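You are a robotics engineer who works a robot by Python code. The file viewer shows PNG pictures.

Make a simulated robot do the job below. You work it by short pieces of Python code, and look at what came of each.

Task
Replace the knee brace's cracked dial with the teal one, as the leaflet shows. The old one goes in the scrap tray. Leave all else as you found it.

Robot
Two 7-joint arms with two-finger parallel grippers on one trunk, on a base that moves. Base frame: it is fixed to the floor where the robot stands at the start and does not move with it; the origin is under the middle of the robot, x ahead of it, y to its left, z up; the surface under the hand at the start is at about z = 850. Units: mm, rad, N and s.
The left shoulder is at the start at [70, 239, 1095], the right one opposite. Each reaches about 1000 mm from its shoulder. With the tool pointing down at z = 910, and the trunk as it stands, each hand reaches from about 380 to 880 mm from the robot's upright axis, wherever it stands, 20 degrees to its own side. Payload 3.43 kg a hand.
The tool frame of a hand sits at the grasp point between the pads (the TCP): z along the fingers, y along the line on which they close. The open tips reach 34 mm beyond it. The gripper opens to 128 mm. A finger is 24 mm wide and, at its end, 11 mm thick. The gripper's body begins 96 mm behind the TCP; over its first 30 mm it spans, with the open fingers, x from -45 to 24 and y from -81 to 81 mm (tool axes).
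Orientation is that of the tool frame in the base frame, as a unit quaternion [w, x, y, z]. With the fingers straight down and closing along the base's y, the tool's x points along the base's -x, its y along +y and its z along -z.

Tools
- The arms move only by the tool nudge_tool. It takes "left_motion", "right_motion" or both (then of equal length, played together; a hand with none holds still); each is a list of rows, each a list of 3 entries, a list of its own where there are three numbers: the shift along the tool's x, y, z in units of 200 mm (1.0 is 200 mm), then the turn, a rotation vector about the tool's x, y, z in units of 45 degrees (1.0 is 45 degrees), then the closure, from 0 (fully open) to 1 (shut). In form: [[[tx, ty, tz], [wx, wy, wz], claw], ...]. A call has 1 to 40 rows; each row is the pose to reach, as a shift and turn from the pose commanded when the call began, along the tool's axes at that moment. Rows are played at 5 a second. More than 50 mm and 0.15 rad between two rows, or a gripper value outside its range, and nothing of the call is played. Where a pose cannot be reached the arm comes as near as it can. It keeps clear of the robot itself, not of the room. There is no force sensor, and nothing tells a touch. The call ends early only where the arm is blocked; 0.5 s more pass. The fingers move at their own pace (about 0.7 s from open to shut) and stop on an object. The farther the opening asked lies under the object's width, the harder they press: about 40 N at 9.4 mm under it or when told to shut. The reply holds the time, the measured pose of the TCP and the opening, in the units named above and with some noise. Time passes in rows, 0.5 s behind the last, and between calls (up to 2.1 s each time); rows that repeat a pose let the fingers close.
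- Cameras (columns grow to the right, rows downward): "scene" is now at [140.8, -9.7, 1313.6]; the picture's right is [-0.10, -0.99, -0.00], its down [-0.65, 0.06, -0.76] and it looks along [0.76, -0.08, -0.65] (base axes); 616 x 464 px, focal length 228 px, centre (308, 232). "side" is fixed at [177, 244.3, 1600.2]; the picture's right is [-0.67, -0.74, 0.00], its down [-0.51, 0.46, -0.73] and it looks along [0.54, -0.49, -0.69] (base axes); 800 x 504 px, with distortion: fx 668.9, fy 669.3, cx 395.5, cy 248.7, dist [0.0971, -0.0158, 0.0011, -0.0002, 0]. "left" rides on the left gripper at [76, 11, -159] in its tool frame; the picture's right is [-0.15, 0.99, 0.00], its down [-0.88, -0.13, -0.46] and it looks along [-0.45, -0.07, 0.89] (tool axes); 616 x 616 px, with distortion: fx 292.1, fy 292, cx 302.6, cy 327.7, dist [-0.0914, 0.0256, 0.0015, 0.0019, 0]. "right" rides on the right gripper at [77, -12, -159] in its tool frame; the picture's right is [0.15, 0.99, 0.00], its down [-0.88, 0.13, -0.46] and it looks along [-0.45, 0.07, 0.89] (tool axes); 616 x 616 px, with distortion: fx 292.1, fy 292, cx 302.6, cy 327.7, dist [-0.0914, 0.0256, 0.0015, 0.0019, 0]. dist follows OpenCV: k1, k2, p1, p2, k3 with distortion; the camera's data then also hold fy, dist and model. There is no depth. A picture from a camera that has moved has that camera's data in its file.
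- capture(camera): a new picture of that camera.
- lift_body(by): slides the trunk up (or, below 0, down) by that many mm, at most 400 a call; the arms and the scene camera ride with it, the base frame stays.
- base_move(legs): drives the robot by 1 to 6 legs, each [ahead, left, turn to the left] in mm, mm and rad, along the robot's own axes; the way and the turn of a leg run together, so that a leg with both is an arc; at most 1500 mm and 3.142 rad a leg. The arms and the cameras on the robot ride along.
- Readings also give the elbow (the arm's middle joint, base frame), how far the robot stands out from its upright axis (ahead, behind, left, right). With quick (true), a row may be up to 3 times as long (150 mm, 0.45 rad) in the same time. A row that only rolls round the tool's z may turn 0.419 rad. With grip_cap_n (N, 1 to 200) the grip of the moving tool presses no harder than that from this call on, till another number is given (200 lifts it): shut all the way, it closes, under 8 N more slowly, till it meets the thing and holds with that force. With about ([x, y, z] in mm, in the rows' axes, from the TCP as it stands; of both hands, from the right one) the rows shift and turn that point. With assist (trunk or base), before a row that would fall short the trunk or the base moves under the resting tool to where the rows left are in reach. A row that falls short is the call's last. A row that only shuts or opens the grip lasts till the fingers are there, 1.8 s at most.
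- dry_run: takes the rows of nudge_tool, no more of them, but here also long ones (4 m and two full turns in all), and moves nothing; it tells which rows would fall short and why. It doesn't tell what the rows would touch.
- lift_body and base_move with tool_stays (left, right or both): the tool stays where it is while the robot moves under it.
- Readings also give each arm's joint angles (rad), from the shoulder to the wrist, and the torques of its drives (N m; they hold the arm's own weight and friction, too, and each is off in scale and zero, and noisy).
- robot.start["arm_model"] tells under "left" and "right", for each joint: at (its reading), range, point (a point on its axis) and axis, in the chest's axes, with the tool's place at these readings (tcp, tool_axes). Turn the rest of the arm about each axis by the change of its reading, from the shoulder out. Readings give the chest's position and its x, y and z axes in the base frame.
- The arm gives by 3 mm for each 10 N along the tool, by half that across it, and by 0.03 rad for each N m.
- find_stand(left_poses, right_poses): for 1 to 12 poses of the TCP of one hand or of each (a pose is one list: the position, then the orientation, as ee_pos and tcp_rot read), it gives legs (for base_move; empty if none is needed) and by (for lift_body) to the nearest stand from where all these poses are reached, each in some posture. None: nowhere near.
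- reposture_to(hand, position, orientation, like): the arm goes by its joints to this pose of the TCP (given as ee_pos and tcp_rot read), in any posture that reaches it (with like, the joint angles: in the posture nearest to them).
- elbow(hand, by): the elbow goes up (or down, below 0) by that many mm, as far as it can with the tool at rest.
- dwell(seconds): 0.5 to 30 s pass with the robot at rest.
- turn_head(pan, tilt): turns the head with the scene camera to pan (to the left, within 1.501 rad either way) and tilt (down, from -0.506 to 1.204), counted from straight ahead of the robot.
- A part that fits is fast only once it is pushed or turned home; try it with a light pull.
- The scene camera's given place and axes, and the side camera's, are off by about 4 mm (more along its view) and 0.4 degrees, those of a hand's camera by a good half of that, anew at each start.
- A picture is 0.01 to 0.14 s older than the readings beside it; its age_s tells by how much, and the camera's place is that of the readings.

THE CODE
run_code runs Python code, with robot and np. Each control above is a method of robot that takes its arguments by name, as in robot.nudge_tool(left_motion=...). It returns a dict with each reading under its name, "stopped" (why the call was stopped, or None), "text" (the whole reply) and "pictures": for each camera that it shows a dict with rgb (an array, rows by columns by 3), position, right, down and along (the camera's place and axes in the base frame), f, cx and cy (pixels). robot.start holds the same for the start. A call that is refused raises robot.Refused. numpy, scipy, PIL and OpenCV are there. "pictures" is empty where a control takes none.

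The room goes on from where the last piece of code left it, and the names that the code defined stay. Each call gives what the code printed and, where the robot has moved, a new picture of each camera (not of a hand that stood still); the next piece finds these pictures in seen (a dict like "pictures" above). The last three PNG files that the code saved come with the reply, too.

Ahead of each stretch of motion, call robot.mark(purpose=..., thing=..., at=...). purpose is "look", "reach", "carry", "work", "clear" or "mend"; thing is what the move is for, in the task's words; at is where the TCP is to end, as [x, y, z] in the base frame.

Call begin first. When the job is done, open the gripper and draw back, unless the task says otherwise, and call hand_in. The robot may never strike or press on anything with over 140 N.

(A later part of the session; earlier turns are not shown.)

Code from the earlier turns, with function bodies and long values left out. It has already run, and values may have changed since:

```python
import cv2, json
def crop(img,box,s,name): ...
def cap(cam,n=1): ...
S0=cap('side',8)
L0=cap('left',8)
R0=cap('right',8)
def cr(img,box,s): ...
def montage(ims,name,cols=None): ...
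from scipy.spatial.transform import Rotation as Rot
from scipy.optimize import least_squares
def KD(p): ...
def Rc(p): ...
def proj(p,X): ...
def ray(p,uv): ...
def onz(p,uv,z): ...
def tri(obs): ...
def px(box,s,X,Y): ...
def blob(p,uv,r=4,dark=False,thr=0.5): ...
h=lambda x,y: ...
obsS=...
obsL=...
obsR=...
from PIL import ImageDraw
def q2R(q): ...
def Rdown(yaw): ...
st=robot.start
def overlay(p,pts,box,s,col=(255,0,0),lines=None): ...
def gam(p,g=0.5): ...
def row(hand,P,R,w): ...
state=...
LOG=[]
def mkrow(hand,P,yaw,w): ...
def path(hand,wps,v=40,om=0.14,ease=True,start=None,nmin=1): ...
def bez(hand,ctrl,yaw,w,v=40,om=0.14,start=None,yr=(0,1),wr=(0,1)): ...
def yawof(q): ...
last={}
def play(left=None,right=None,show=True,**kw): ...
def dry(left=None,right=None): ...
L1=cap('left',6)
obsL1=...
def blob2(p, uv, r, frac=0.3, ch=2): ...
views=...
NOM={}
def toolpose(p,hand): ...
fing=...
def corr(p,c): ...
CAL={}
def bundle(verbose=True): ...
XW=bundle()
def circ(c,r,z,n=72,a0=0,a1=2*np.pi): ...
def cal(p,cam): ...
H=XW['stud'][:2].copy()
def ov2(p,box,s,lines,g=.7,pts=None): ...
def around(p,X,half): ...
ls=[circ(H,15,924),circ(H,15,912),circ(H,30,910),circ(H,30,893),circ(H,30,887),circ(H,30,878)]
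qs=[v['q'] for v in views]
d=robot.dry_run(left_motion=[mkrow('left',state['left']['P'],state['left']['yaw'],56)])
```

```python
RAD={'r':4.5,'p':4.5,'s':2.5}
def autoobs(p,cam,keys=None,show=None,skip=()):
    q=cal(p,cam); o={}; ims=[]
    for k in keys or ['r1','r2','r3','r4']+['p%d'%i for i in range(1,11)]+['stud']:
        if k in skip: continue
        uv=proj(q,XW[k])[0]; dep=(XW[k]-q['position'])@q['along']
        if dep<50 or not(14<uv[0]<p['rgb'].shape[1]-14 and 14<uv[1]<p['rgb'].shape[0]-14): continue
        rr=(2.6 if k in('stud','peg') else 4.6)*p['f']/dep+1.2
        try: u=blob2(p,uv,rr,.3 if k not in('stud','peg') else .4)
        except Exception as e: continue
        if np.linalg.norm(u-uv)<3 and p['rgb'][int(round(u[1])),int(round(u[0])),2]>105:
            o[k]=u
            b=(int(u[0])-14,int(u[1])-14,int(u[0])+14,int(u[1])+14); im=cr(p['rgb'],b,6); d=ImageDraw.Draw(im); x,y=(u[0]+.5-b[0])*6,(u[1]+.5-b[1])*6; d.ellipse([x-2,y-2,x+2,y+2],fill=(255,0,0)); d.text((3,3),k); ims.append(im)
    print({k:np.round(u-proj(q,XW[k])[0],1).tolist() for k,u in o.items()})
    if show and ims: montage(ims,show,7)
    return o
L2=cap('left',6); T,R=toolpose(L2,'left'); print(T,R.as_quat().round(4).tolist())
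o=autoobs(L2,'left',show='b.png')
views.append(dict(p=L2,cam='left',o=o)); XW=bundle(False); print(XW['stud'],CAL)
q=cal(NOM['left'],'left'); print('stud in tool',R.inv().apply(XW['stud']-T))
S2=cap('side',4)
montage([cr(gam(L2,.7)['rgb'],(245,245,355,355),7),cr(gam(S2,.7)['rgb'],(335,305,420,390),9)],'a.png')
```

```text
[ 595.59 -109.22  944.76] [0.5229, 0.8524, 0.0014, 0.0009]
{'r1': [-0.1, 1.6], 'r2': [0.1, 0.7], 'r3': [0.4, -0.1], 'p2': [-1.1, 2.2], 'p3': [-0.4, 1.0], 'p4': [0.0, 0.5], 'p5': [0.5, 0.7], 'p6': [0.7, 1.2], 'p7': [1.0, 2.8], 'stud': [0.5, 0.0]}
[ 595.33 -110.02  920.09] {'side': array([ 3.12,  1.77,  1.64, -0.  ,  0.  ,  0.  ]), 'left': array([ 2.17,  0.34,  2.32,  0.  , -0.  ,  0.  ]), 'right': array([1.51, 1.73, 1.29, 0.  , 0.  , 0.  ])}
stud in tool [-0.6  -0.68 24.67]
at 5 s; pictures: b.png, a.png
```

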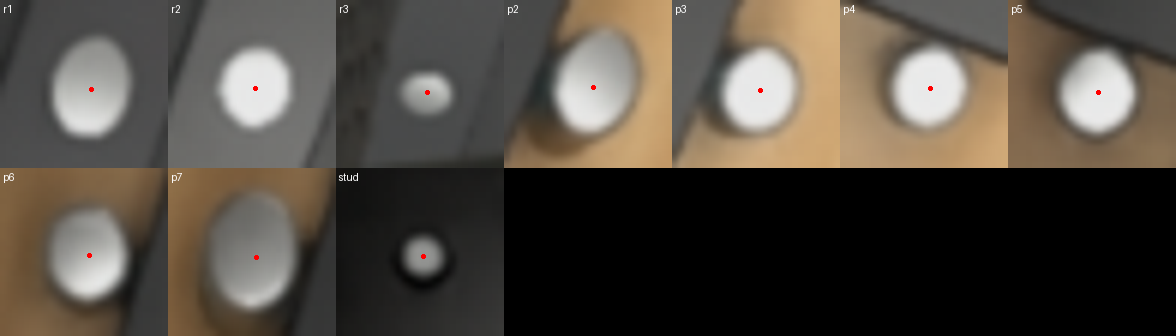

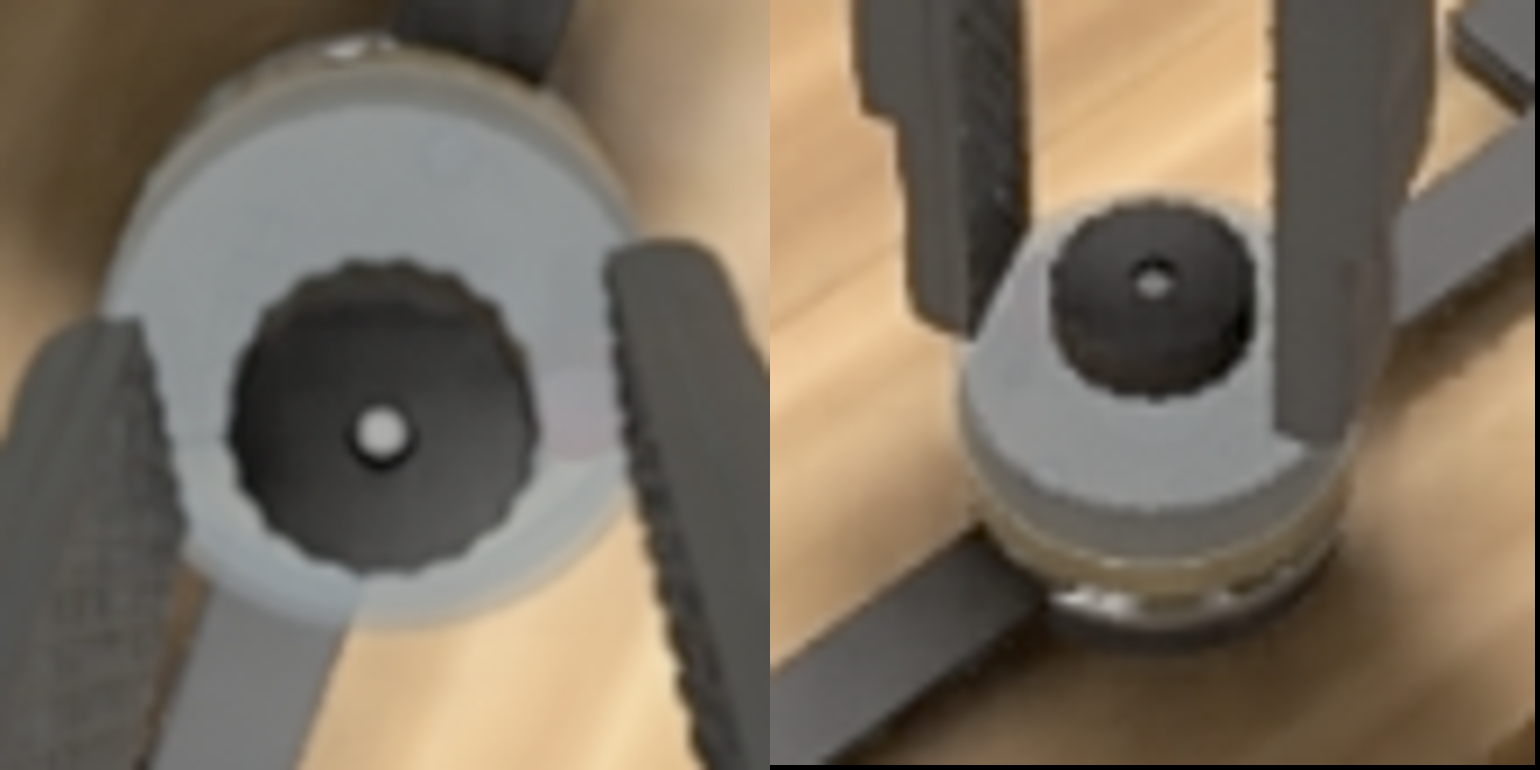

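```python
PN=np.array([594.2,-112.2,945.])
robot.mark(purpose='work',thing='nut',at=[595,-110,945])
r=play(left=[(PN,-1.1,30),(PN,-1.1,0),(PN,-1.1,0)])
def roll(hand,y1,om=0.36,w=None):
    s=state[hand]; return path(hand,[(s['P'],y1,s['w'] if w is None else w)],om=om)
r=play(left=roll('left',1.0,0.3))
```

```text
left t 6.3 pos [ 594.9 -108.8  944. ] err [ 0.7  3.4 -1. ] roterr [0.003, 0.001, 0.002] w 29.4 
   q [1.719, 0.019, -1.541, 1.393, -1.435, 1.628, -2.864] tau [28.15, 0.13, 9.25, -0.03, -0.1, 0.19, -0.1]
left t 8.6 pos [ 594.9 -108.9  944.3] err [ 0.7  3.3 -0.7] roterr [-0.002, 0.004, -0.003] w 29.4 
   q [1.785, 0.017, -1.642, 1.391, -1.347, 1.541, -0.782] tau [28.49, 0.3, 9.25, -0.88, 0.03, -0.55, -0.03]
at 9 s; pictures: scene, left, side
```

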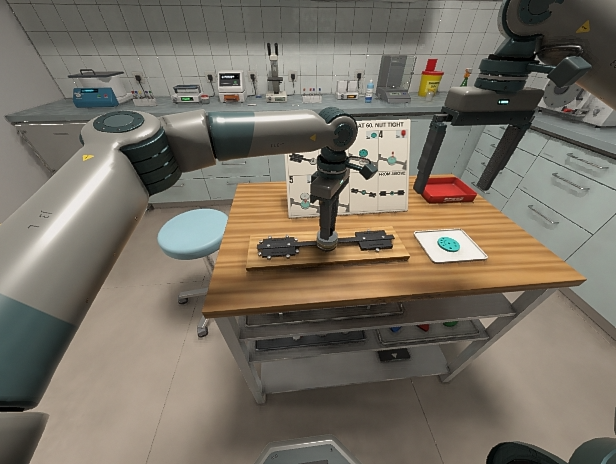

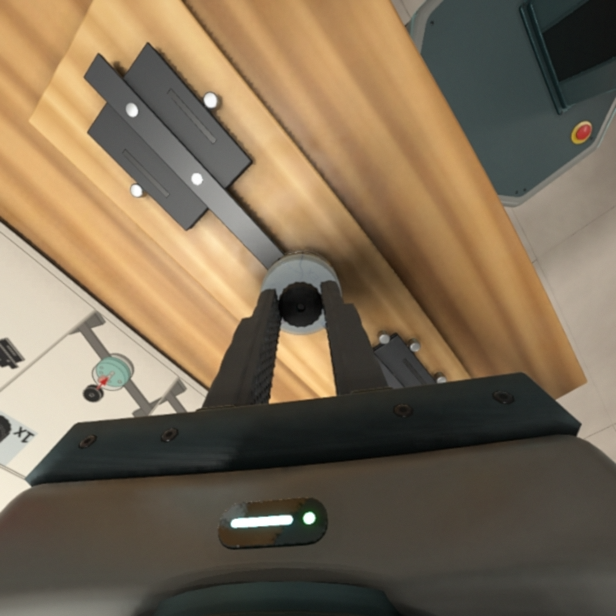

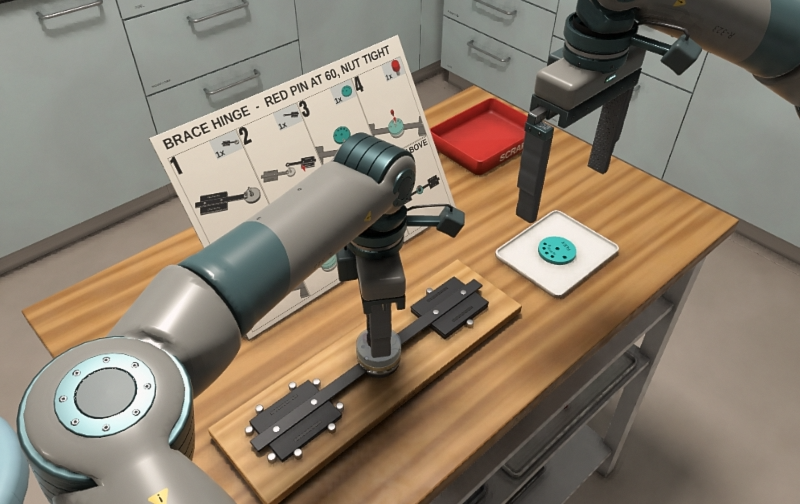

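```python
L3=cap('left',6); T,R=toolpose(L3,'left'); print(T,R.as_quat().round(4).tolist())
o=autoobs(L3,'left',show='b.png',skip=('stud',))
o['stud']=blob(L3,np.array([300.,307.]),r=3.5); print(o['stud'],proj(cal(L3,'left'),XW['stud']))
views.append(dict(p=L3,cam='left',o=o)); XW=bundle()
montage([cr(gam(L2,.5)['rgb'],(245,245,355,355),7),cr(gam(L3,.5)['rgb'],(245,245,355,355),7)],'a.png')
```

```text
[ 593.1  -111.94  945.47] [-0.479, 0.8778, 0.0005, -0.0025]
{'p5': [0.9, -1.5], 'p6': [1.0, -1.2], 'p7': [1.8, -1.9], 'p9': [-0.8, -2.7]}
[300.02 306.24] [[299.17 308.97]]
side [3.27 2.57 2.39] [-0.19  0.13  0.05]
left [2.19 0.31 3.47] [ 0.28 -0.15  0.08]
right [1.56 2.23 1.96] [0.3  0.04 0.16]
finger [11.06 33.15  0.51]
rms [0.16, 0.25, 0.41, 0.14, 0.21, 0.34] [[0.3, -0.2], [-0.2, -0.4], [0.4, -0.2], [0.4, 0.3], [-0.1, 0.0], [-0.0, 0.1], [0.1, 0.2], [0.0, 0.3], [0.0, -0.4], [-0.1, 0.2]]
b1 [658.45 108.7  868.23] [0.91 0.81 1.79]
b2 [ 528.92 -327.36  868.25] [1.1  1.09 1.82]
b3 [ 656.42 -329.04  868.38] [1.19 1.23 1.81]
lBL [753.71  -8.4  852.52] [2.05 0.79 3.21]
p1 [619.71  75.01 876.9 ] [0.61 0.53 1.48]
p10 [ 553.92 -244.51  876.75] [0.63 0.66 1.45]
p2 [636.14  49.12 876.79] [0.58 0.5  1.47]
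p3 [635.94  -0.57 876.92] [0.53 0.45 1.49]
p4 [619.35 -26.19 876.63] [0.49 0.44 1.49]
p5 [571.41 -26.   876.72] [0.43 0.41 1.45]
p6 [555.01  -0.39 876.83] [0.45 0.43 1.45]
p7 [555.19  49.55 876.67] [0.52 0.49 1.46]
p8 [571.81  75.19 876.75] [0.58 0.52 1.46]
p9 [ 635.14 -245.04  876.67] [0.57 0.62 1.47]
peg [594.98 -89.52 892.43] [0.41 0.46 1.59]
pin [ 616.05 -108.32  902.19] [0.69 0.99 2.63]
r1 [595.68  52.53 880.78] [0.53 0.49 1.54]
r2 [595.46  -3.5  880.71] [0.47 0.43 1.55]
r3 [ 594.54 -217.07  885.2 ] [0.5  0.59 1.49]
r4 [ 594.23 -272.86  885.24] [0.67 0.68 1.51]
stud [ 594.93 -110.54  919.07] [0.33 0.33 1.34]
t0 [ 567.4  -448.8   862.16] [1.03 0.98 2.26]
t1 [ 578.38 -448.55  862.13] [1.05 0.98 2.26]
t2 [ 587.96 -453.93  862.13] [1.08 1.01 2.27]
t3 [ 593.33 -463.33  862.05] [1.12 1.05 2.28]
tc [ 572.54 -468.49  862.22] [1.13 1.07 2.29]
tp [ 553.56 -461.73  862.05] [1.02 1.03 2.28]
at 9 s; pictures: b.png, a.png
```

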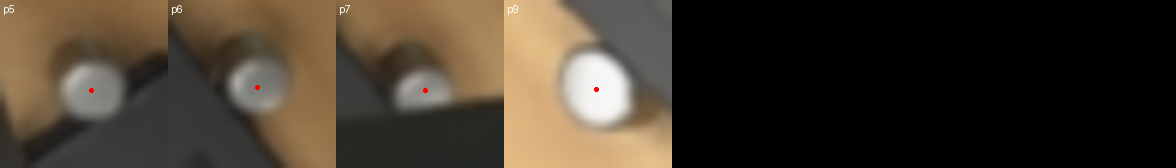

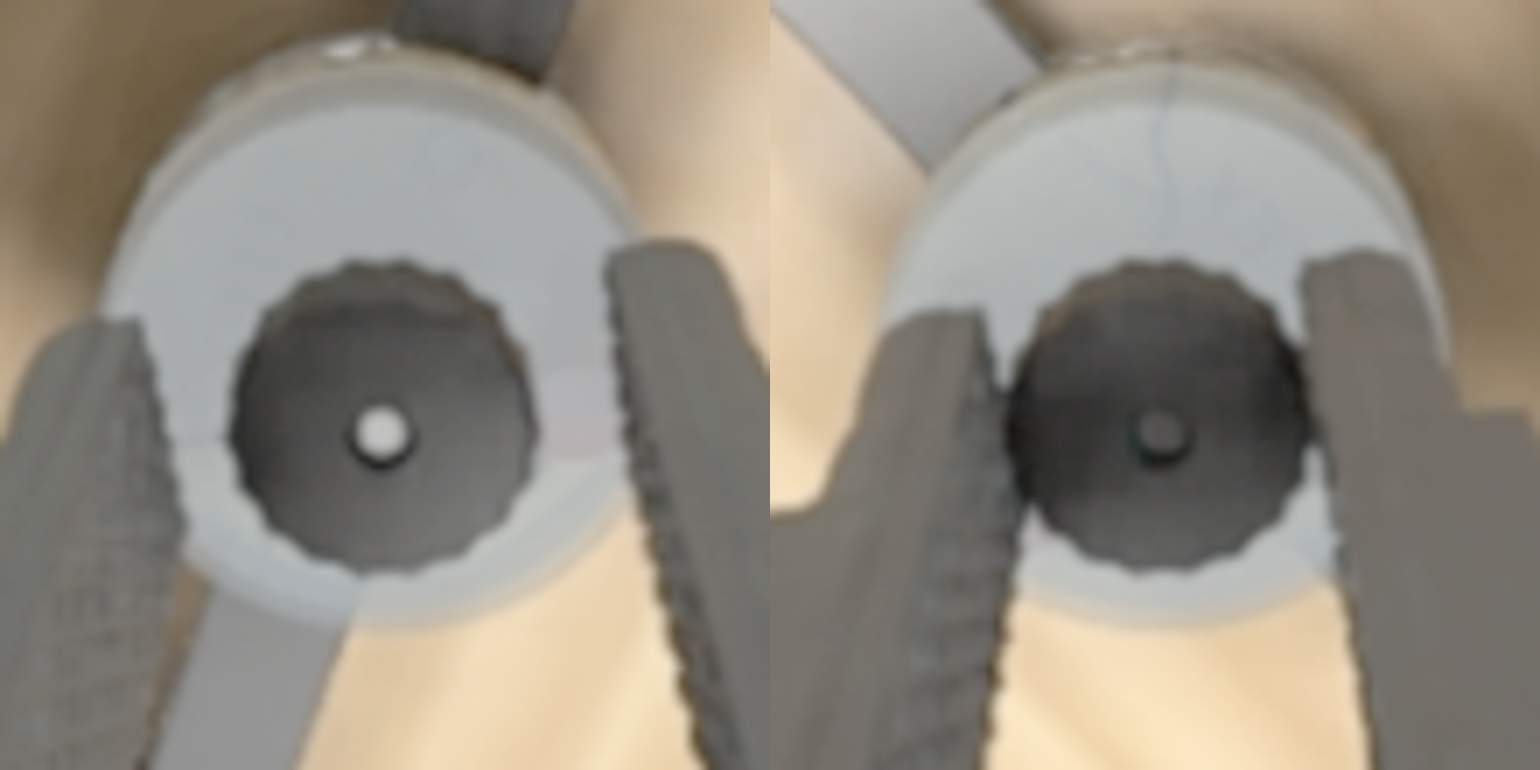

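```python
def rest(hands=('left',),n=1):
    for i in range(n):
        r=robot.dwell(seconds=0.5); last.update(r)
        for hand in hands:
            p=robot.capture(camera=hand)['pictures'][hand]; T,R=toolpose(p,hand); Y=Rdown(state[hand]['yaw']).inv()
            print(hand,r['time_s'],'read',r[hand+'_ee_pos'],np.round((q2R(r[hand+'_tcp_rot'])*Y).as_rotvec(),4).tolist(),'cam',T,np.round((R*Y).as_rotvec(),4).tolist(),'w',r[hand+'_width'])
    return r
r=rest(('left','right'),1)
print(r['left_joint angles'],r['chest position'])
```

```text
left 9.1 read [594.9, -109.0, 944.3] [-0.0011, 0.0062, -0.0029] cam [ 593.16 -111.97  945.48] [-0.0013, 0.0048, -0.0] w 29.4
right 9.1 read [512.7, -340.9, 1116.4] [0.002, 0.002, 0.0] cam [ 513.74 -339.86 1116.09] [0.0008, 0.0029, 0.0001] w 127.9
[1.785, 0.017, -1.644, 1.391, -1.347, 1.541, -0.78] [3.8, -1.2, 1097.2]
at 9 s; pictures: scene, side
```

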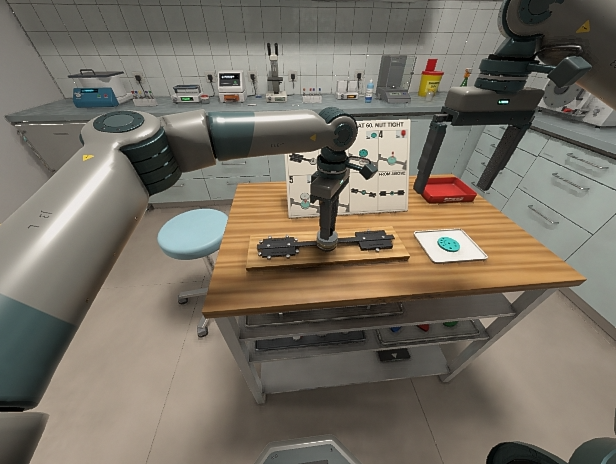

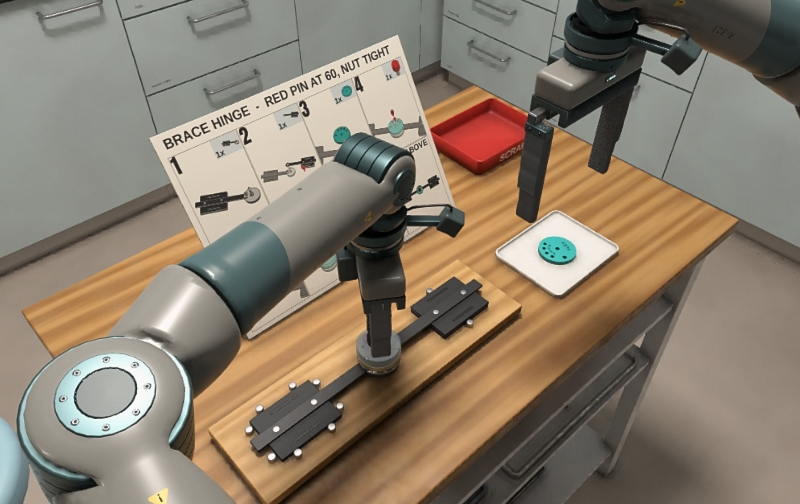

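```python
def fk(hand,r):
    m=st['arm_model'][hand]; q=np.array(r[hand+'_joint angles']); R=np.eye(3); t=np.zeros(3)
    for i in range(7):
        Ri=Rot.from_rotvec(np.array(m['axis'][i])/np.linalg.norm(m['axis'][i])*(q[i]-m['at'][i])).as_matrix(); p=np.array(m['point'][i])
        t=t+R@(p-Ri@p); R=R@Ri
    P=R@np.array(m['tcp'])+t; A=R@np.array(m['tool_axes']).T
    C=np.array(r['chest axes']).T
    return np.array(r['chest position'])+C@P, Rot.from_matrix(C@A)
for rr,yw in zip([st]+LOG+[last],[0,-1.1,-1.1,-1.1,1,1]):
    P,R=fk('left',rr); print(rr['time_s'],P,rr['left_ee_pos'],np.round((R*Rdown(yw).inv()).as_rotvec(),4).tolist(),rr['chest position'],rr['chest axes'][2])
for p in (L0,L1,L2,L3): print(p['position'],p['right'].tolist(),p['down'].tolist(),p['along'].tolist())
# free resection of L3 and L2
for p,v in ((L1,views[3]),(L2,views[4]),(L3,views[5])):
    print([ (k,np.round(proj(cal(p,'left'),XW[k])[0]-u,1).tolist()) for k,u in v['o'].items()])
```

```text
0.0 [ 564.64  112.85 1087.98] [568.3, 109.9, 1086.5] [-0.0002, -0.0048, 0.002] [4.8, -0.3, 1094.1] [0.0041, -0.0009, 1.0]
3.1 [ 593.65 -109.62  990.74] [598.4, -111.4, 988.1] [0.0057, -0.0027, -0.0015] [4.5, -1.8, 1094.7] [0.0042, -0.0018, 1.0]
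5.1 [ 591.5  -107.56  947.34] [595.3, -109.2, 945.0] [0.0, -0.0057, -0.0005] [4.5, -1.8, 1094.7] [0.0042, -0.0018, 1.0]
6.3 [ 590.65 -109.36  947.16] [594.9, -108.8, 944.0] [0.0012, -0.0044, -0.0026] [4.7, -1.9, 1094.7] [0.0043, -0.0019, 1.0]
8.6 [ 589.35 -109.58  948.46] [594.9, -108.9, 944.3] [-0.0024, 0.0003, -0.0036] [3.8, -1.2, 1097.1] [0.0041, -0.0015, 1.0]
9.1 [ 589.48 -109.14  947.87] [594.9, -109.0, 944.3] [-0.0006, 0.0003, -0.0013] [3.8, -1.2, 1097.2] [0.0041, -0.0014, 1.0]
[ 493.5  120.8 1244.9] [0.1461, 0.9893, 0.0018] [0.88, -0.1308, 0.4566] [0.4519, -0.0651, -0.8896]
[ 572.8  -39.  1149.3] [0.9481, 0.3182, 0.0025] [0.283, -0.8468, 0.4503] [0.1454, -0.4262, -0.8928]
[ 570.8  -36.9 1103.5] [0.9481, 0.318, 0.0031] [0.2817, -0.844, 0.4564] [0.1478, -0.4318, -0.8897]
[ 543.5 -169.3 1104.5] [-0.7529, 0.6581, 0.0025] [0.5875, 0.6705, 0.4529] [0.2965, 0.3426, -0.8915]
[('r1', [0.1, 2.1]), ('r2', [0.2, 1.6]), ('r3', [0.5, 0.7]), ('p1', [0.0, 2.0]), ('p2', [-0.1, 1.9]), ('p3', [0.1, 1.3]), ('p4', [0.1, 1.4]), ('p5', [0.5, 1.4]), ('p6', [0.5, 1.4]), ('p7', [0.3, 2.4]), ('p8', [0.1, 2.2]), ('p9', [0.4, 1.0]), ('stud', [0.6, 1.0]), ('peg', [0.4, 1.0]), ('pin', [0.5, 1.0]), ('b1', [-0.9, 2.5]), ('lBL', [-0.1, 1.0])]
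[('r1', [-0.4, -0.9]), ('r2', [-0.4, -0.5]), ('r3', [-0.5, 0.0]), ('p2', [0.1, -1.2]), ('p3', [-0.2, -0.6]), ('p4', [-0.4, -0.4]), ('p5', [-0.6, -0.5]), ('p6', [-0.7, -0.7]), ('p7', [-1.2, -1.5]), ('stud', [-0.7, -0.2])]
[('p5', [-0.5, 0.6]), ('p6', [-0.5, 0.3]), ('p7', [-1.2, 1.1]), ('p9', [0.1, 0.9]), ('stud', [-0.7, 1.2])]
at 9 s; pictures: none, as the robot has not moved
```

```python
PN=np.array([594.1,-111.3,946.])
robot.mark(purpose='work',thing='nut',at=[595,-109,946])
tr=[(PN,1.14,0)]+[(PN,y,0) for y in np.linspace(1.14,2.75,6)[1:]]
r=play(left=tr)
L4=cap('left',4); L4['rd']=dict(r)
T,R=toolpose(L4,'left'); print(T)
```

```text
left t 10.9 pos [ 594.3 -109.2  945.8] err [ 0.2  2.1 -0.2] roterr [-0.002, 0.002, -0.003] w 29.4 
   q [1.894, 0.005, -1.791, 1.393, -1.211, 1.421, 0.932] tau [30.16, 2.36, 9.93, -2.06, 0.15, 0.02, -0.04]
[ 594.48 -110.88  947.45]
at 11 s; pictures: scene, left, side
```

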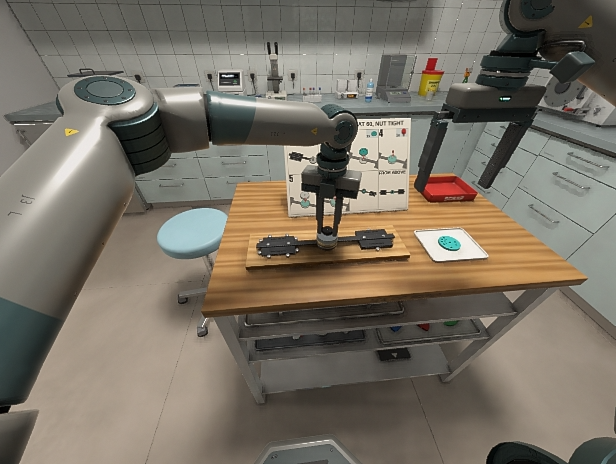

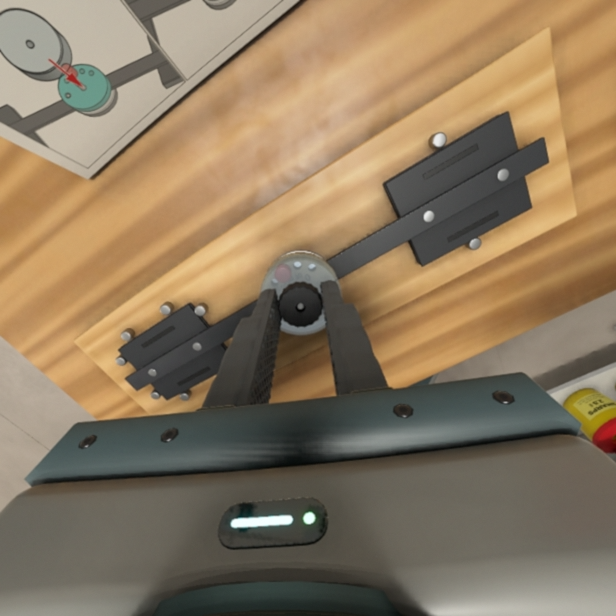

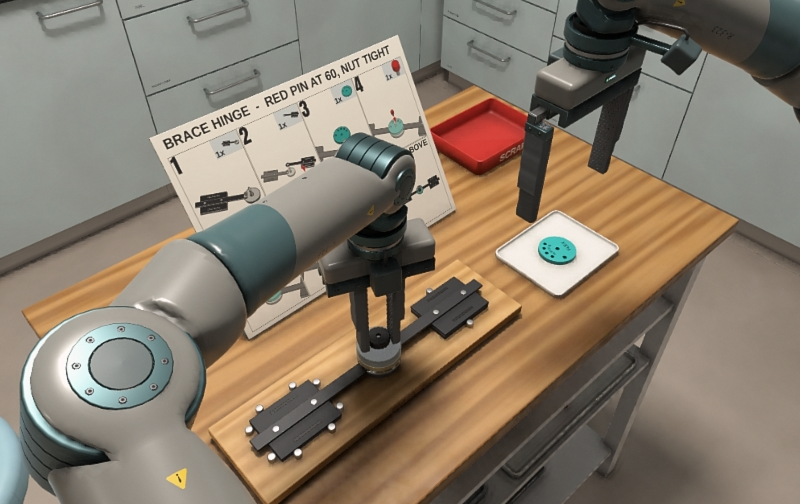

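```python
PN=np.array([594.1,-111.3,948.5])
tr=[(PN-[0,0,1],2.89,0),(PN,3.03,0)]+[(PN,y,0) for y in np.linspace(3.03,4.65,6)[1:]]
r=play(left=tr)
L5=cap('left',4); L5['rd']=dict(r)
T,R=toolpose(L5,'left'); print(T)
S5=cap('side',4)
montage([cr(gam(p,.6)['rgb'],(255,245,345,345),7) for p in (L4,L5)]+[cr(gam(p,.7)['rgb'],(340,305,420,390),8) for p in (S2,S5)],'a.png',2)
```

```text
left t 12.9 pos [ 593.8 -109.9  947.1] err [-0.3  1.4 -1.4] roterr [-0.003, 0.0, 0.0] w 29.4 
   q [2.049, -0.045, -2.025, 1.403, -0.991, 1.234, 2.745] tau [29.21, 4.64, 8.13, -4.21, 0.2, -0.09, 0.02]
[ 593.71 -109.65  947.18]
at 13 s; pictures: scene, left, side, a.png
```

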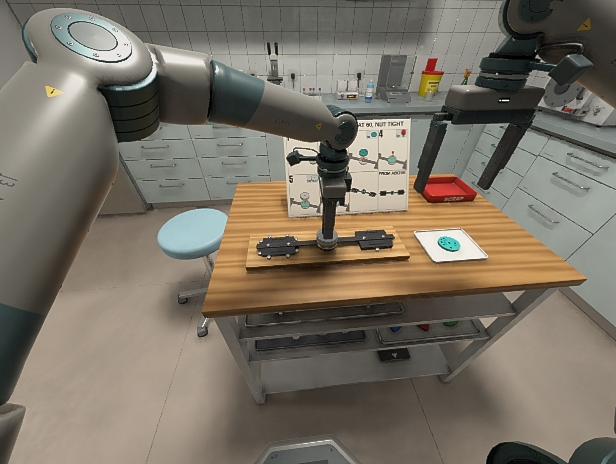

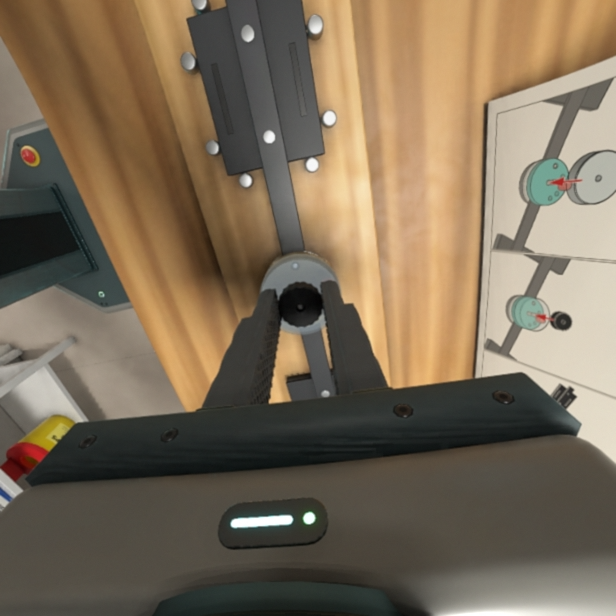

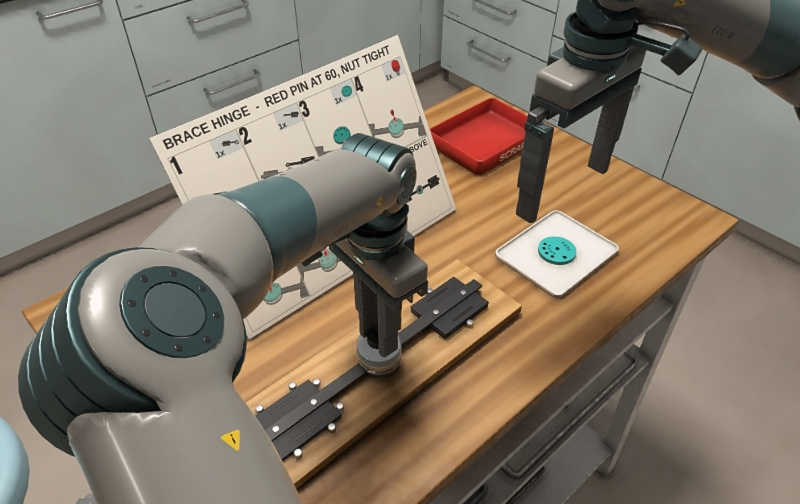

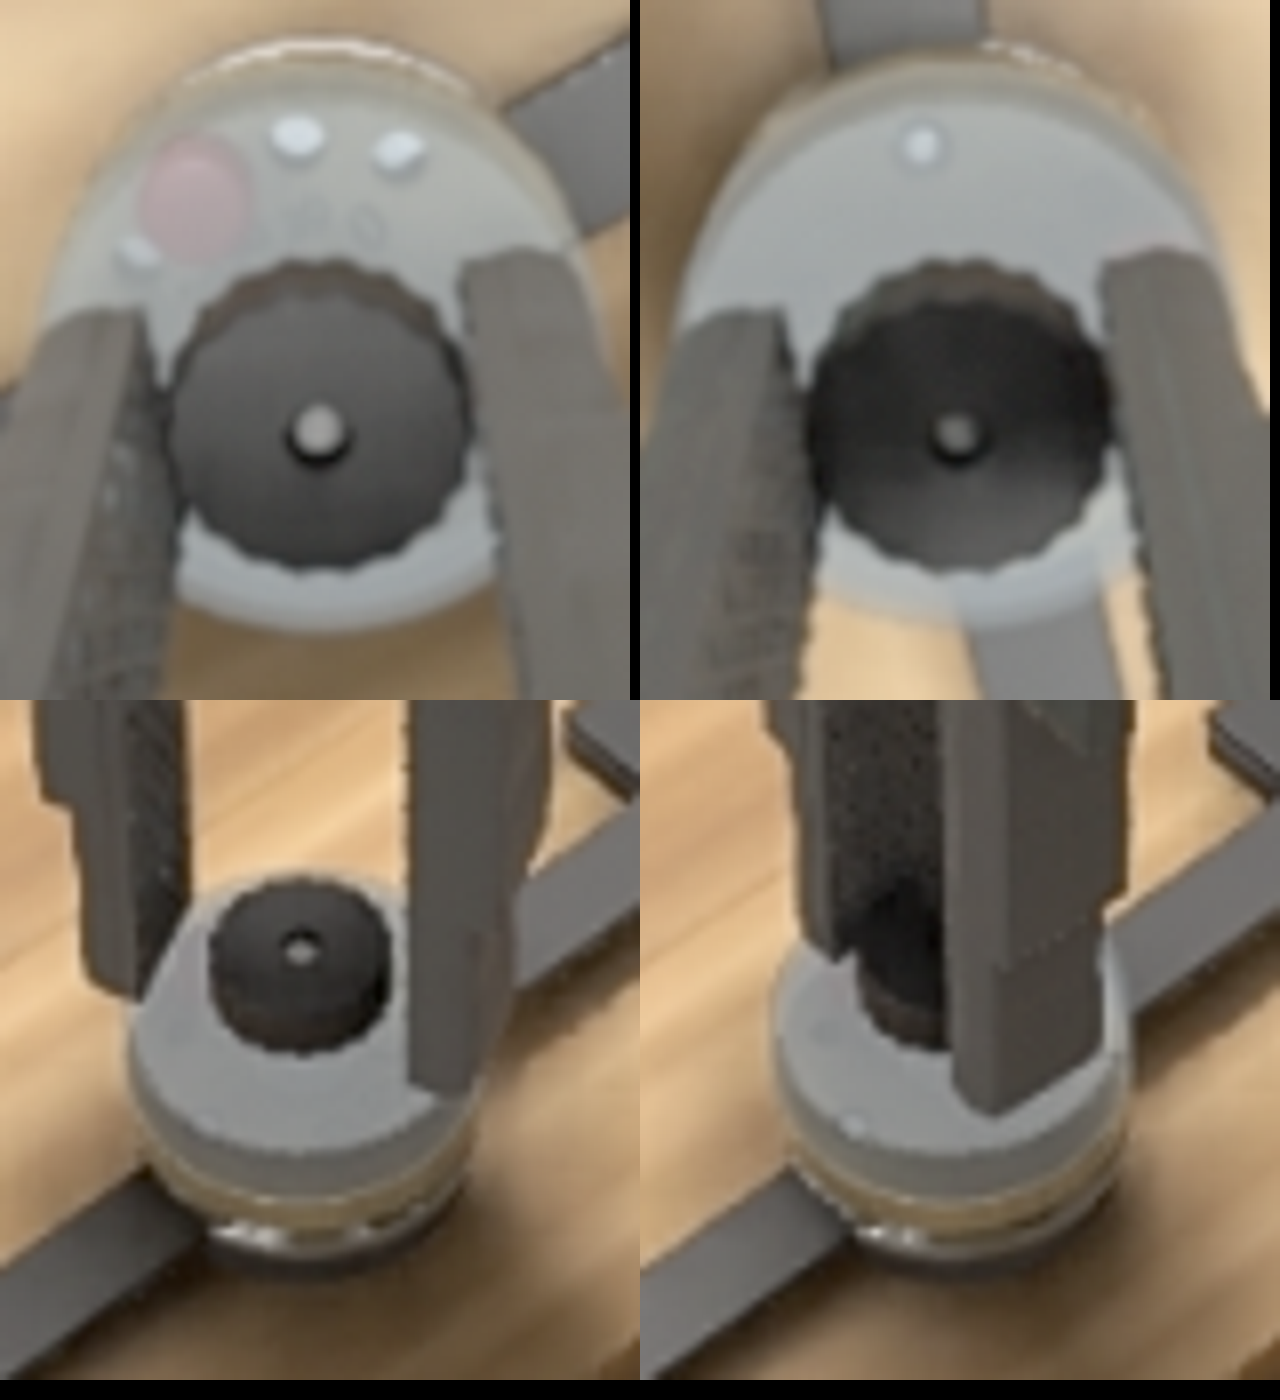

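```python
NOM['left']['position']=np.array([76.4,11.4,-158.7]); NOM['right']['position']=np.array([76.6,-11.5,-158.7])
def fromread(p,hand,r):
    q=dict(p); T=np.array(r[hand+'_ee_pos']); R=q2R(r[hand+'_tcp_rot']); N=NOM[hand]
    q['position']=T+R.apply(N['position']); q['right'],q['down'],q['along']=R.apply(Rc(N)); return q
def autoobs(p,cam,keys=None,show=None,skip=(),tol=5,q=None):
    q=q or cal(p,cam); o={}; ims=[]
    for k in keys or ['r1','r2','r3','r4']+['p%d'%i for i in range(1,11)]+['stud']:
        if k in skip: continue
        uv=proj(q,XW[k])[0]; dep=(XW[k]-q['position'])@q['along']
        if dep<50 or not(16<uv[0]<p['rgb'].shape[1]-16 and 16<uv[1]<p['rgb'].shape[0]-16): continue
        rr=(2.4 if k in('stud','peg') else 4.6)*p['f']/dep+1.2
        try:
            u=blob(p,uv,r=rr)
            u=blob2(p,u,rr,.3 if k not in('stud','peg') else .45); u=blob2(p,u,rr,.3 if k not in('stud','peg') else .45)
        except Exception as e: continue
        if np.linalg.norm(u-uv)<tol and p['rgb'][int(round(u[1])),int(round(u[0])),2]>(105 if k!='stud' else 50):
            o[k]=u
            b=(int(u[0])-14,int(u[1])-14,int(u[0])+14,int(u[1])+14); im=cr(p['rgb'],b,5); d=ImageDraw.Draw(im); x,y=(u[0]+.5-b[0])*5,(u[1]+.5-b[1])*5; d.ellipse([x-2,y-2,x+2,y+2],fill=(255,0,0)); d.text((3,3),k); ims.append(im)
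    if show and ims: montage(ims,show,8)
    return o
o3=autoobs(L3,'left',show='a.png',skip=('p7','stud')); o3['stud']=px((245,245),7,1163-770,433)
o4=autoobs(L4,'left',show='b.png',skip=('p8','p7','stud')); o4['stud']=px((255,245),7,318,428)
o5=autoobs(L5,'left',show='c.png',skip=('stud',)); o5['stud']=px((255,245),7,958-640,432); o5['peg']=px((255,245),7,922-640,147)
for i,(X,Y) in enumerate([(398,152),(298,137),None or (0,0),(138,257)]):
    if X: o4['h%d'%(30*i)]=px((255,245),7,X,Y)
o4['pin']=px((255,245),7,193,203)
print(o3.keys(),o4.keys(),o5.keys())
```

```text
dict_keys(['r3', 'r4', 'p5', 'p6', 'p9', 'p10', 'stud']) dict_keys(['r1', 'r2', 'r3', 'r4', 'p1', 'p2', 'p3', 'p4', 'p9', 'p10', 'stud', 'h0', 'h30', 'h90', 'pin']) dict_keys(['r1', 'r2', 'r3', 'p2', 'p3', 'p4', 'p5', 'p6', 'p7', 'stud', 'peg'])
at 13 s; pictures: a.png, b.png, c.png
```

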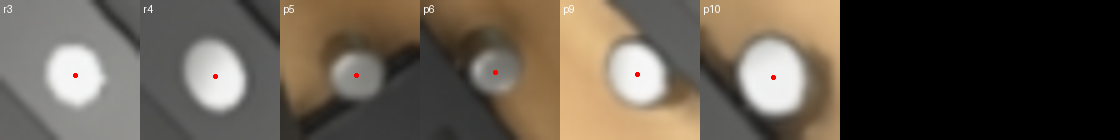

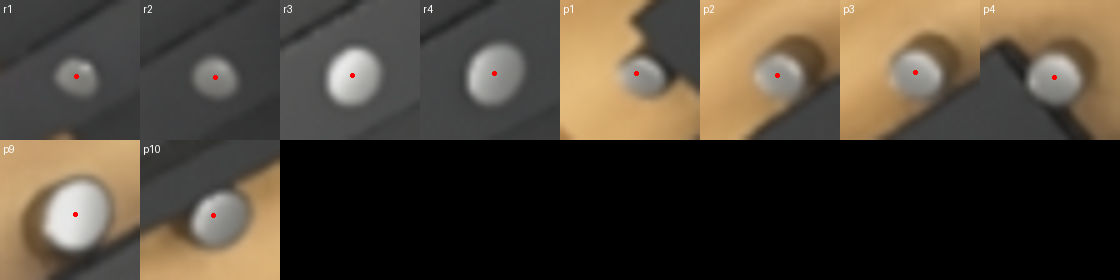

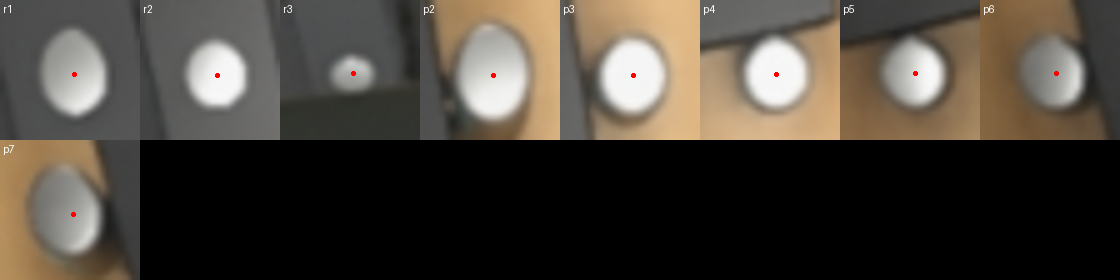

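```python
o4.pop('p10'); o4.pop('p1'); o5.pop('r3'); o5.pop('p7')
views[5]['o']=o3
views+= [dict(p=L4,cam='left',o=o4),dict(p=L5,cam='left',o=o5)]
views[1]['rd']=st; views[2]['rd']=st; views[3]['rd']=LOG[0]; views[4]['rd']=LOG[1]; views[5]['rd']=LOG[3]; views[6]['rd']=L4['rd']; views[7]['rd']=L5['rd']
def movecam(p,T,d):
    # rigid move of the camera about the point T: d = shift(3), rotvec(3), base axes
    q=dict(p); R=Rot.from_rotvec(d[3:]); q['position']=T+d[:3]+R.apply(p['position']-T); q['right'],q['down'],q['along']=R.apply(Rc(p)); return q
GROUPS=[['p%d'%i for i in range(1,11)],['r1','r2'],['r3','r4'],['b1','b2','b3'],['tc','tp','t0','t1','t2','t3']]
def bundle(verbose=True,sp=1.0,sr=.003):
    names=sorted({k for v in views for k in v['o'] if sum(k in u['o'] for u in views)>1})
    X0=np.array([XW[k] if k in XW else tri([(v['p'],v['o'][k]) for v in views if k in v['o']])[0] for k in names])
    cams=['side','left','right']; nv=len(views); sc=np.array([1,1,1,.001,.001,.001])
    for v in views:
        if v['cam']!='side':
            v['T'],v['R']=toolpose(v['p'],v['cam'])
        else: v['T']=v['p']['position']
    def unpack(x):
        return {c:x[6*i:6*i+6]*sc for i,c in enumerate(cams)},x[18:18+6*nv].reshape(nv,6)*sc,x[18+6*nv:21+6*nv],dict(zip(names,x[21+6*nv:].reshape(-1,3)))
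    def res(x,det=False):
        C,V,F,X=unpack(x); out=[]; D=[]
        for v,dv in zip(views,V):
            q=corr(movecam(v['p'],v['T'],dv),C[v['cam']]); ks=[k for k in v['o'] if k in X]
            e=proj(q,[X[k] for k in ks])-np.array([v['o'][k] for k in ks]); D.append((ks,e))
            sg=np.array([0.25 if k in('stud','peg') or k[0] in 'thn' else 0.4 if k[0] in'rp' else 0.8 for k in ks]); out.append((e/sg[:,None]).ravel())
            out.append(dv/(np.array([sp]*3+[sr]*3) if v['cam']!='side' else sc*.1))
            if 'rd' in v:
                hd=v['cam']; out.append((v['T']+dv[:3]-v['rd'][hd+'_ee_pos'])/sp); out.append((Rot.from_rotvec(dv[3:])*v['R']*q2R(v['rd'][hd+'_tcp_rot']).inv()).as_rotvec()/sr)
        fe=[]
        for hd,w,sy,sx,uv in fing:
            fe.append(proj(corr(NOM[hd],C[hd]),[sx*F[0],sy*(w/2+F[2]),F[1]])[0]-uv); out.append(fe[-1]/.4)
        out.append((F-[11.2,33.5,0])/[1,.7,.5])
        for c in cams: out.append(C[c]/(np.array([4,4,6,.007,.007,.007]) if c=='side' else np.array([2,2,3,.004,.004,.004])))
        for grp in GROUPS:
            z=np.array([X[k][2] for k in grp if k in X])
            if len(z): out.append((z-z.mean())/.3)
        if det: return D,fe
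        return np.concatenate(out)
    x0=np.r_[np.zeros(18+6*nv),11.5,33.5,0,X0.ravel()]
    s=least_squares(res,x0,loss='soft_l1',max_nfev=25); C,V,F,X=unpack(s.x); CAL.update(C)
    cov=np.linalg.pinv(s.jac.T@s.jac); sd=np.sqrt(np.diag(cov)); SD=dict(zip(names,sd[21+6*nv:].reshape(-1,3)))
    for v,dv in zip(views,V): v['q']=corr(movecam(v['p'],v['T'],dv),C[v['cam']]); v['Tf']=v['T']+dv[:3]; v['dv']=dv
    if verbose:
        for c in C: print(c,C[c][:3],np.degrees(C[c][3:]))
        print('finger',F); D,fe=res(s.x,True); print('rms',[float(np.sqrt((e**2).mean()).round(2)) for ks,e in D],np.abs(fe).max().round(2))
        for v in views:
            if 'rd' in v: print(v['cam'],'fit',v['Tf'],'-cam',v['dv'][:3],(v['dv'][3:]*1000).round(1),'-read',v['Tf']-v['rd'][v['cam']+'_ee_pos'],(1000*(Rot.from_rotvec(v['dv'][3:])*v['R']*q2R(v['rd'][v['cam']+'_tcp_rot']).inv()).as_rotvec()).round(1))
        for k in names:
            if k[0] not in 'rpbl' or k in('peg','pin','p1','r3','b1'): print(k,X[k],SD[k])
    return X
XW=bundle()
```

```text
side [4.55 0.99 0.98] [-0.22  0.04  0.08]
left [1.46 0.82 2.18] [0.25 0.04 0.1 ]
right [1.61 1.28 0.94] [0.03 0.01 0.09]
finger [11.17 33.48  0.9 ]
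rms [0.16, 0.26, 0.43, 0.15, 0.21, 0.16, 0.16, 0.44] 0.45
left fit [ 568.04  109.76 1086.68] -cam [-1.86  0.05  0.51] [-1.2  0.4 -0. ] -read [-0.26 -0.14  0.18] [-1.2  0.4 -0. ]
right fit [ 512.74 -339.92 1116.4 ] -cam [-0.74  0.28  0.15] [ 0.4  0.5 -1.2] -read [ 0.34  1.18 -0.1 ] [ 0.4  0.5 -1.2]
left fit [ 597.78 -111.63  989.55] -cam [ 0.48 -0.6  -0.49] [-1.4 -0.4 -1.3] -read [-0.62 -0.23  1.45] [ 0.8 -1.9 -0.6]
left fit [ 595.22 -109.81  945.31] -cam [-0.5   0.12  0.55] [ 2.  -0.8 -1.1] -read [-0.08 -0.61  0.31] [ 0.1 -1.7 -0.5]
left fit [ 594.64 -110.64  944.84] -cam [ 0.99  0.81 -0.63] [-1.5 -0.1 -1.5] -read [-0.26 -1.74  0.54] [-1.1  1.2  0.6]
left fit [ 594.43 -110.16  945.64] -cam [ 0.52  0.27 -1.81] [-1.1  0.3 -1.8] -read [ 0.13 -0.96 -0.16] [-0.5  0.8  0.6]
left fit [ 594.33 -109.58  946.64] -cam [ 0.87  0.76 -0.54] [-0.8  2.6  5.5] -read [ 0.53  0.32 -0.46] [2.1 1.4 5.5]
b1 [658.76 109.01 869.53] [0.87 0.84 1.6 ]
p1 [619.94  75.25 878.1 ] [0.57 0.57 1.21]
peg [594.7  -89.05 894.78] [0.42 0.48 1.37]
pin [ 615.75 -108.1   904.07] [0.44 0.46 1.31]
r3 [ 594.63 -216.8   886.6 ] [0.44 0.52 1.2 ]
stud [ 594.52 -110.19  921.46] [0.38 0.39 1.13]
t0 [ 567.78 -448.64  863.21] [0.99 1.11 1.97]
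t1 [ 578.77 -448.4   863.18] [1.01 1.11 1.97]
t2 [ 588.37 -453.8   863.18] [1.04 1.14 1.98]
t3 [ 593.74 -463.19  863.13] [1.07 1.18 1.99]
tc [ 572.95 -468.36  863.23] [1.1  1.19 1.99]
tp [ 553.9  -461.54  863.14] [0.98 1.16 1.98]
at 13 s; pictures: none, as the robot has not moved
```

```python
S5=cap('side',8)
for k in ['r1','r2','r3','r4','p1','p2','p3','p4','p5','p6','p9','p10']:
    try: print(k,blob2(S5,obsS[k],4.5,.4)-blob2(S0,obsS[k],4.5,.4))
    except Exception as e: print(k,'x')
v=views[7]; print([(k,np.round(proj(v['q'],XW[k])[0]-u,1).tolist()) for k,u in v['o'].items()])
montage([cr(gam(p,.6)['rgb'],(335,310,425,400),8) for p in (S0,S5)],'a.png')
montage([cr(gam(p,.45)['rgb'],(285,292,315,322),12) for p in (L2,L3,L4,L5)],'b.png')
```

```text
r1 [ 0.18 -0.25]
r2 [ 0.4  -0.06]
r3 [ 0.45 -0.06]
r4 [ 0.14 -0.03]
p1 [-0.13 -0.08]
p2 [-0.   -0.01]
p3 [0.01 0.  ]
p4 [ 0.01 -0.01]
p5 [-0.02  0.18]
p6 [-0.   0.1]
p9 [ 0.34 -0.19]
p10 [ 0.02 -0.  ]
[('r1', [-0.2, -0.3]), ('r2', [0.1, -0.0]), ('p2', [0.1, 0.1]), ('p3', [-0.1, 0.4]), ('p4', [-0.2, 0.6]), ('p5', [-0.9, 0.3]), ('p6', [-1.1, 0.0]), ('stud', [0.6, -0.4]), ('peg', [0.3, -0.1])]
at 13 s; pictures: a.png, b.png
```

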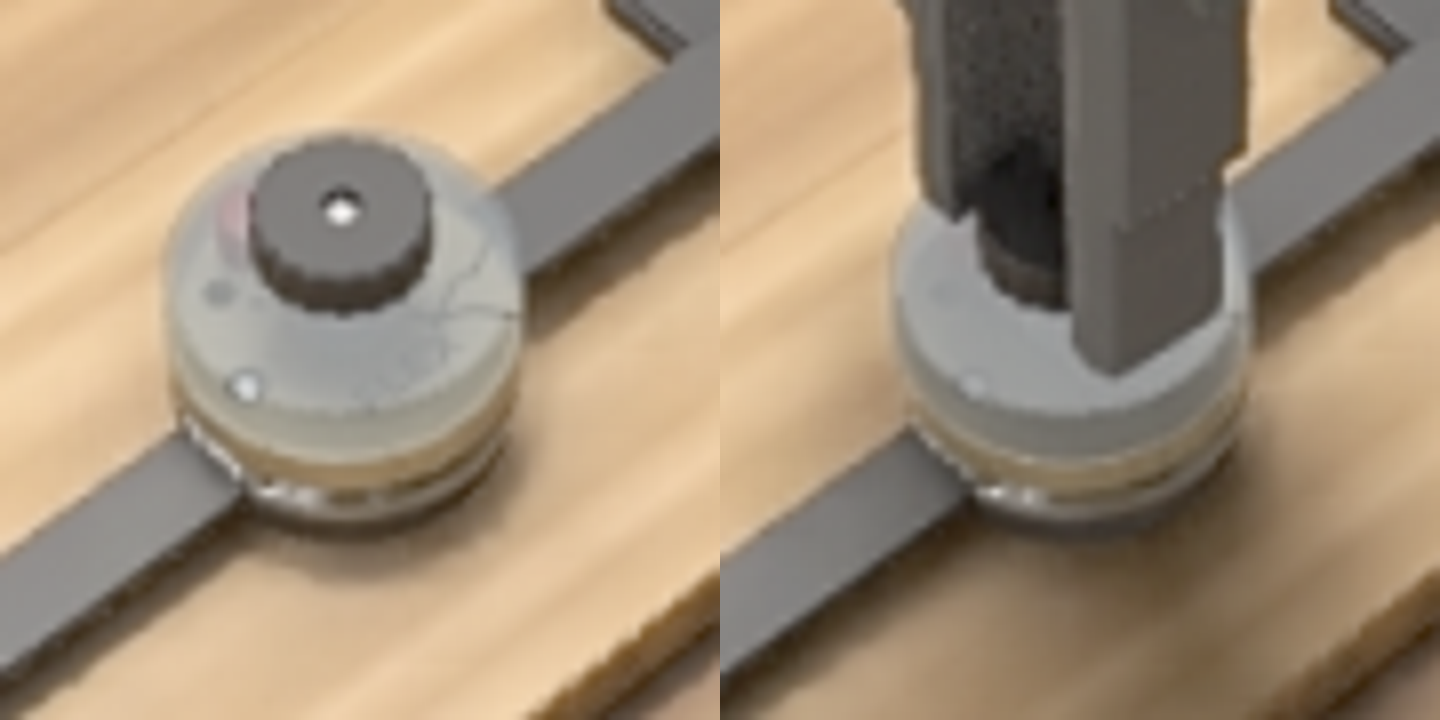

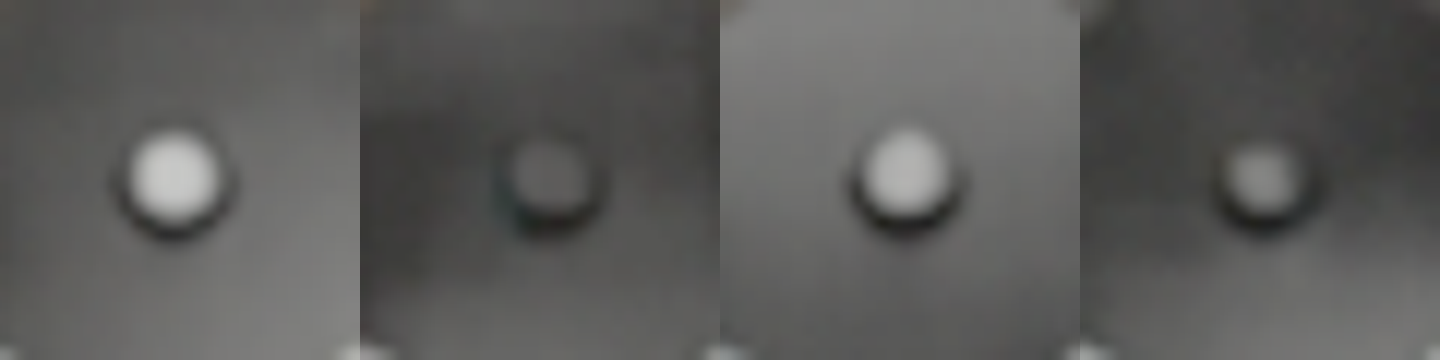

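```python
robot.mark(purpose='work',thing='nut',at=[594,-110,951])
PN=np.array([594.4,-111.2,952.5])
r=play(left=[(PN-[0,0,2],4.65,0),(PN,4.65,0)])
S6=cap('side',8); L6=cap('left',4)
for k in ['r1','r2','r3','r4','p3','p10']:
    print(k,blob2(S6,obsS[k],4.5,.4)-blob2(S0,obsS[k],4.5,.4))
montage([cr(gam(p,.6)['rgb'],(335,310,425,400),7) for p in (S5,S6)]+[cr(gam(p,.5)['rgb'],(255,250,345,340),7) for p in (L5,L6)],'a.png',2)
```

```text
left t 13.8 pos [ 594.1 -107.6  951.5] err [-0.3  3.6 -1. ] roterr [-0.001, 0.001, 0.003] w 29.4 
   q [2.053, -0.045, -2.021, 1.395, -0.984, 1.244, 2.742] tau [29.82, 5.76, 8.41, -4.38, 0.05, -0.01, -0.18]
r1 [-0.39 -2.32]
r2 [ 0.02 -2.32]
r3 [-0.07  0.53]
r4 [ 0.06 -1.61]
p3 [ 0.03 -0.01]
p10 [ 0.05 -0.04]
at 14 s; pictures: scene, left, side, a.png
```

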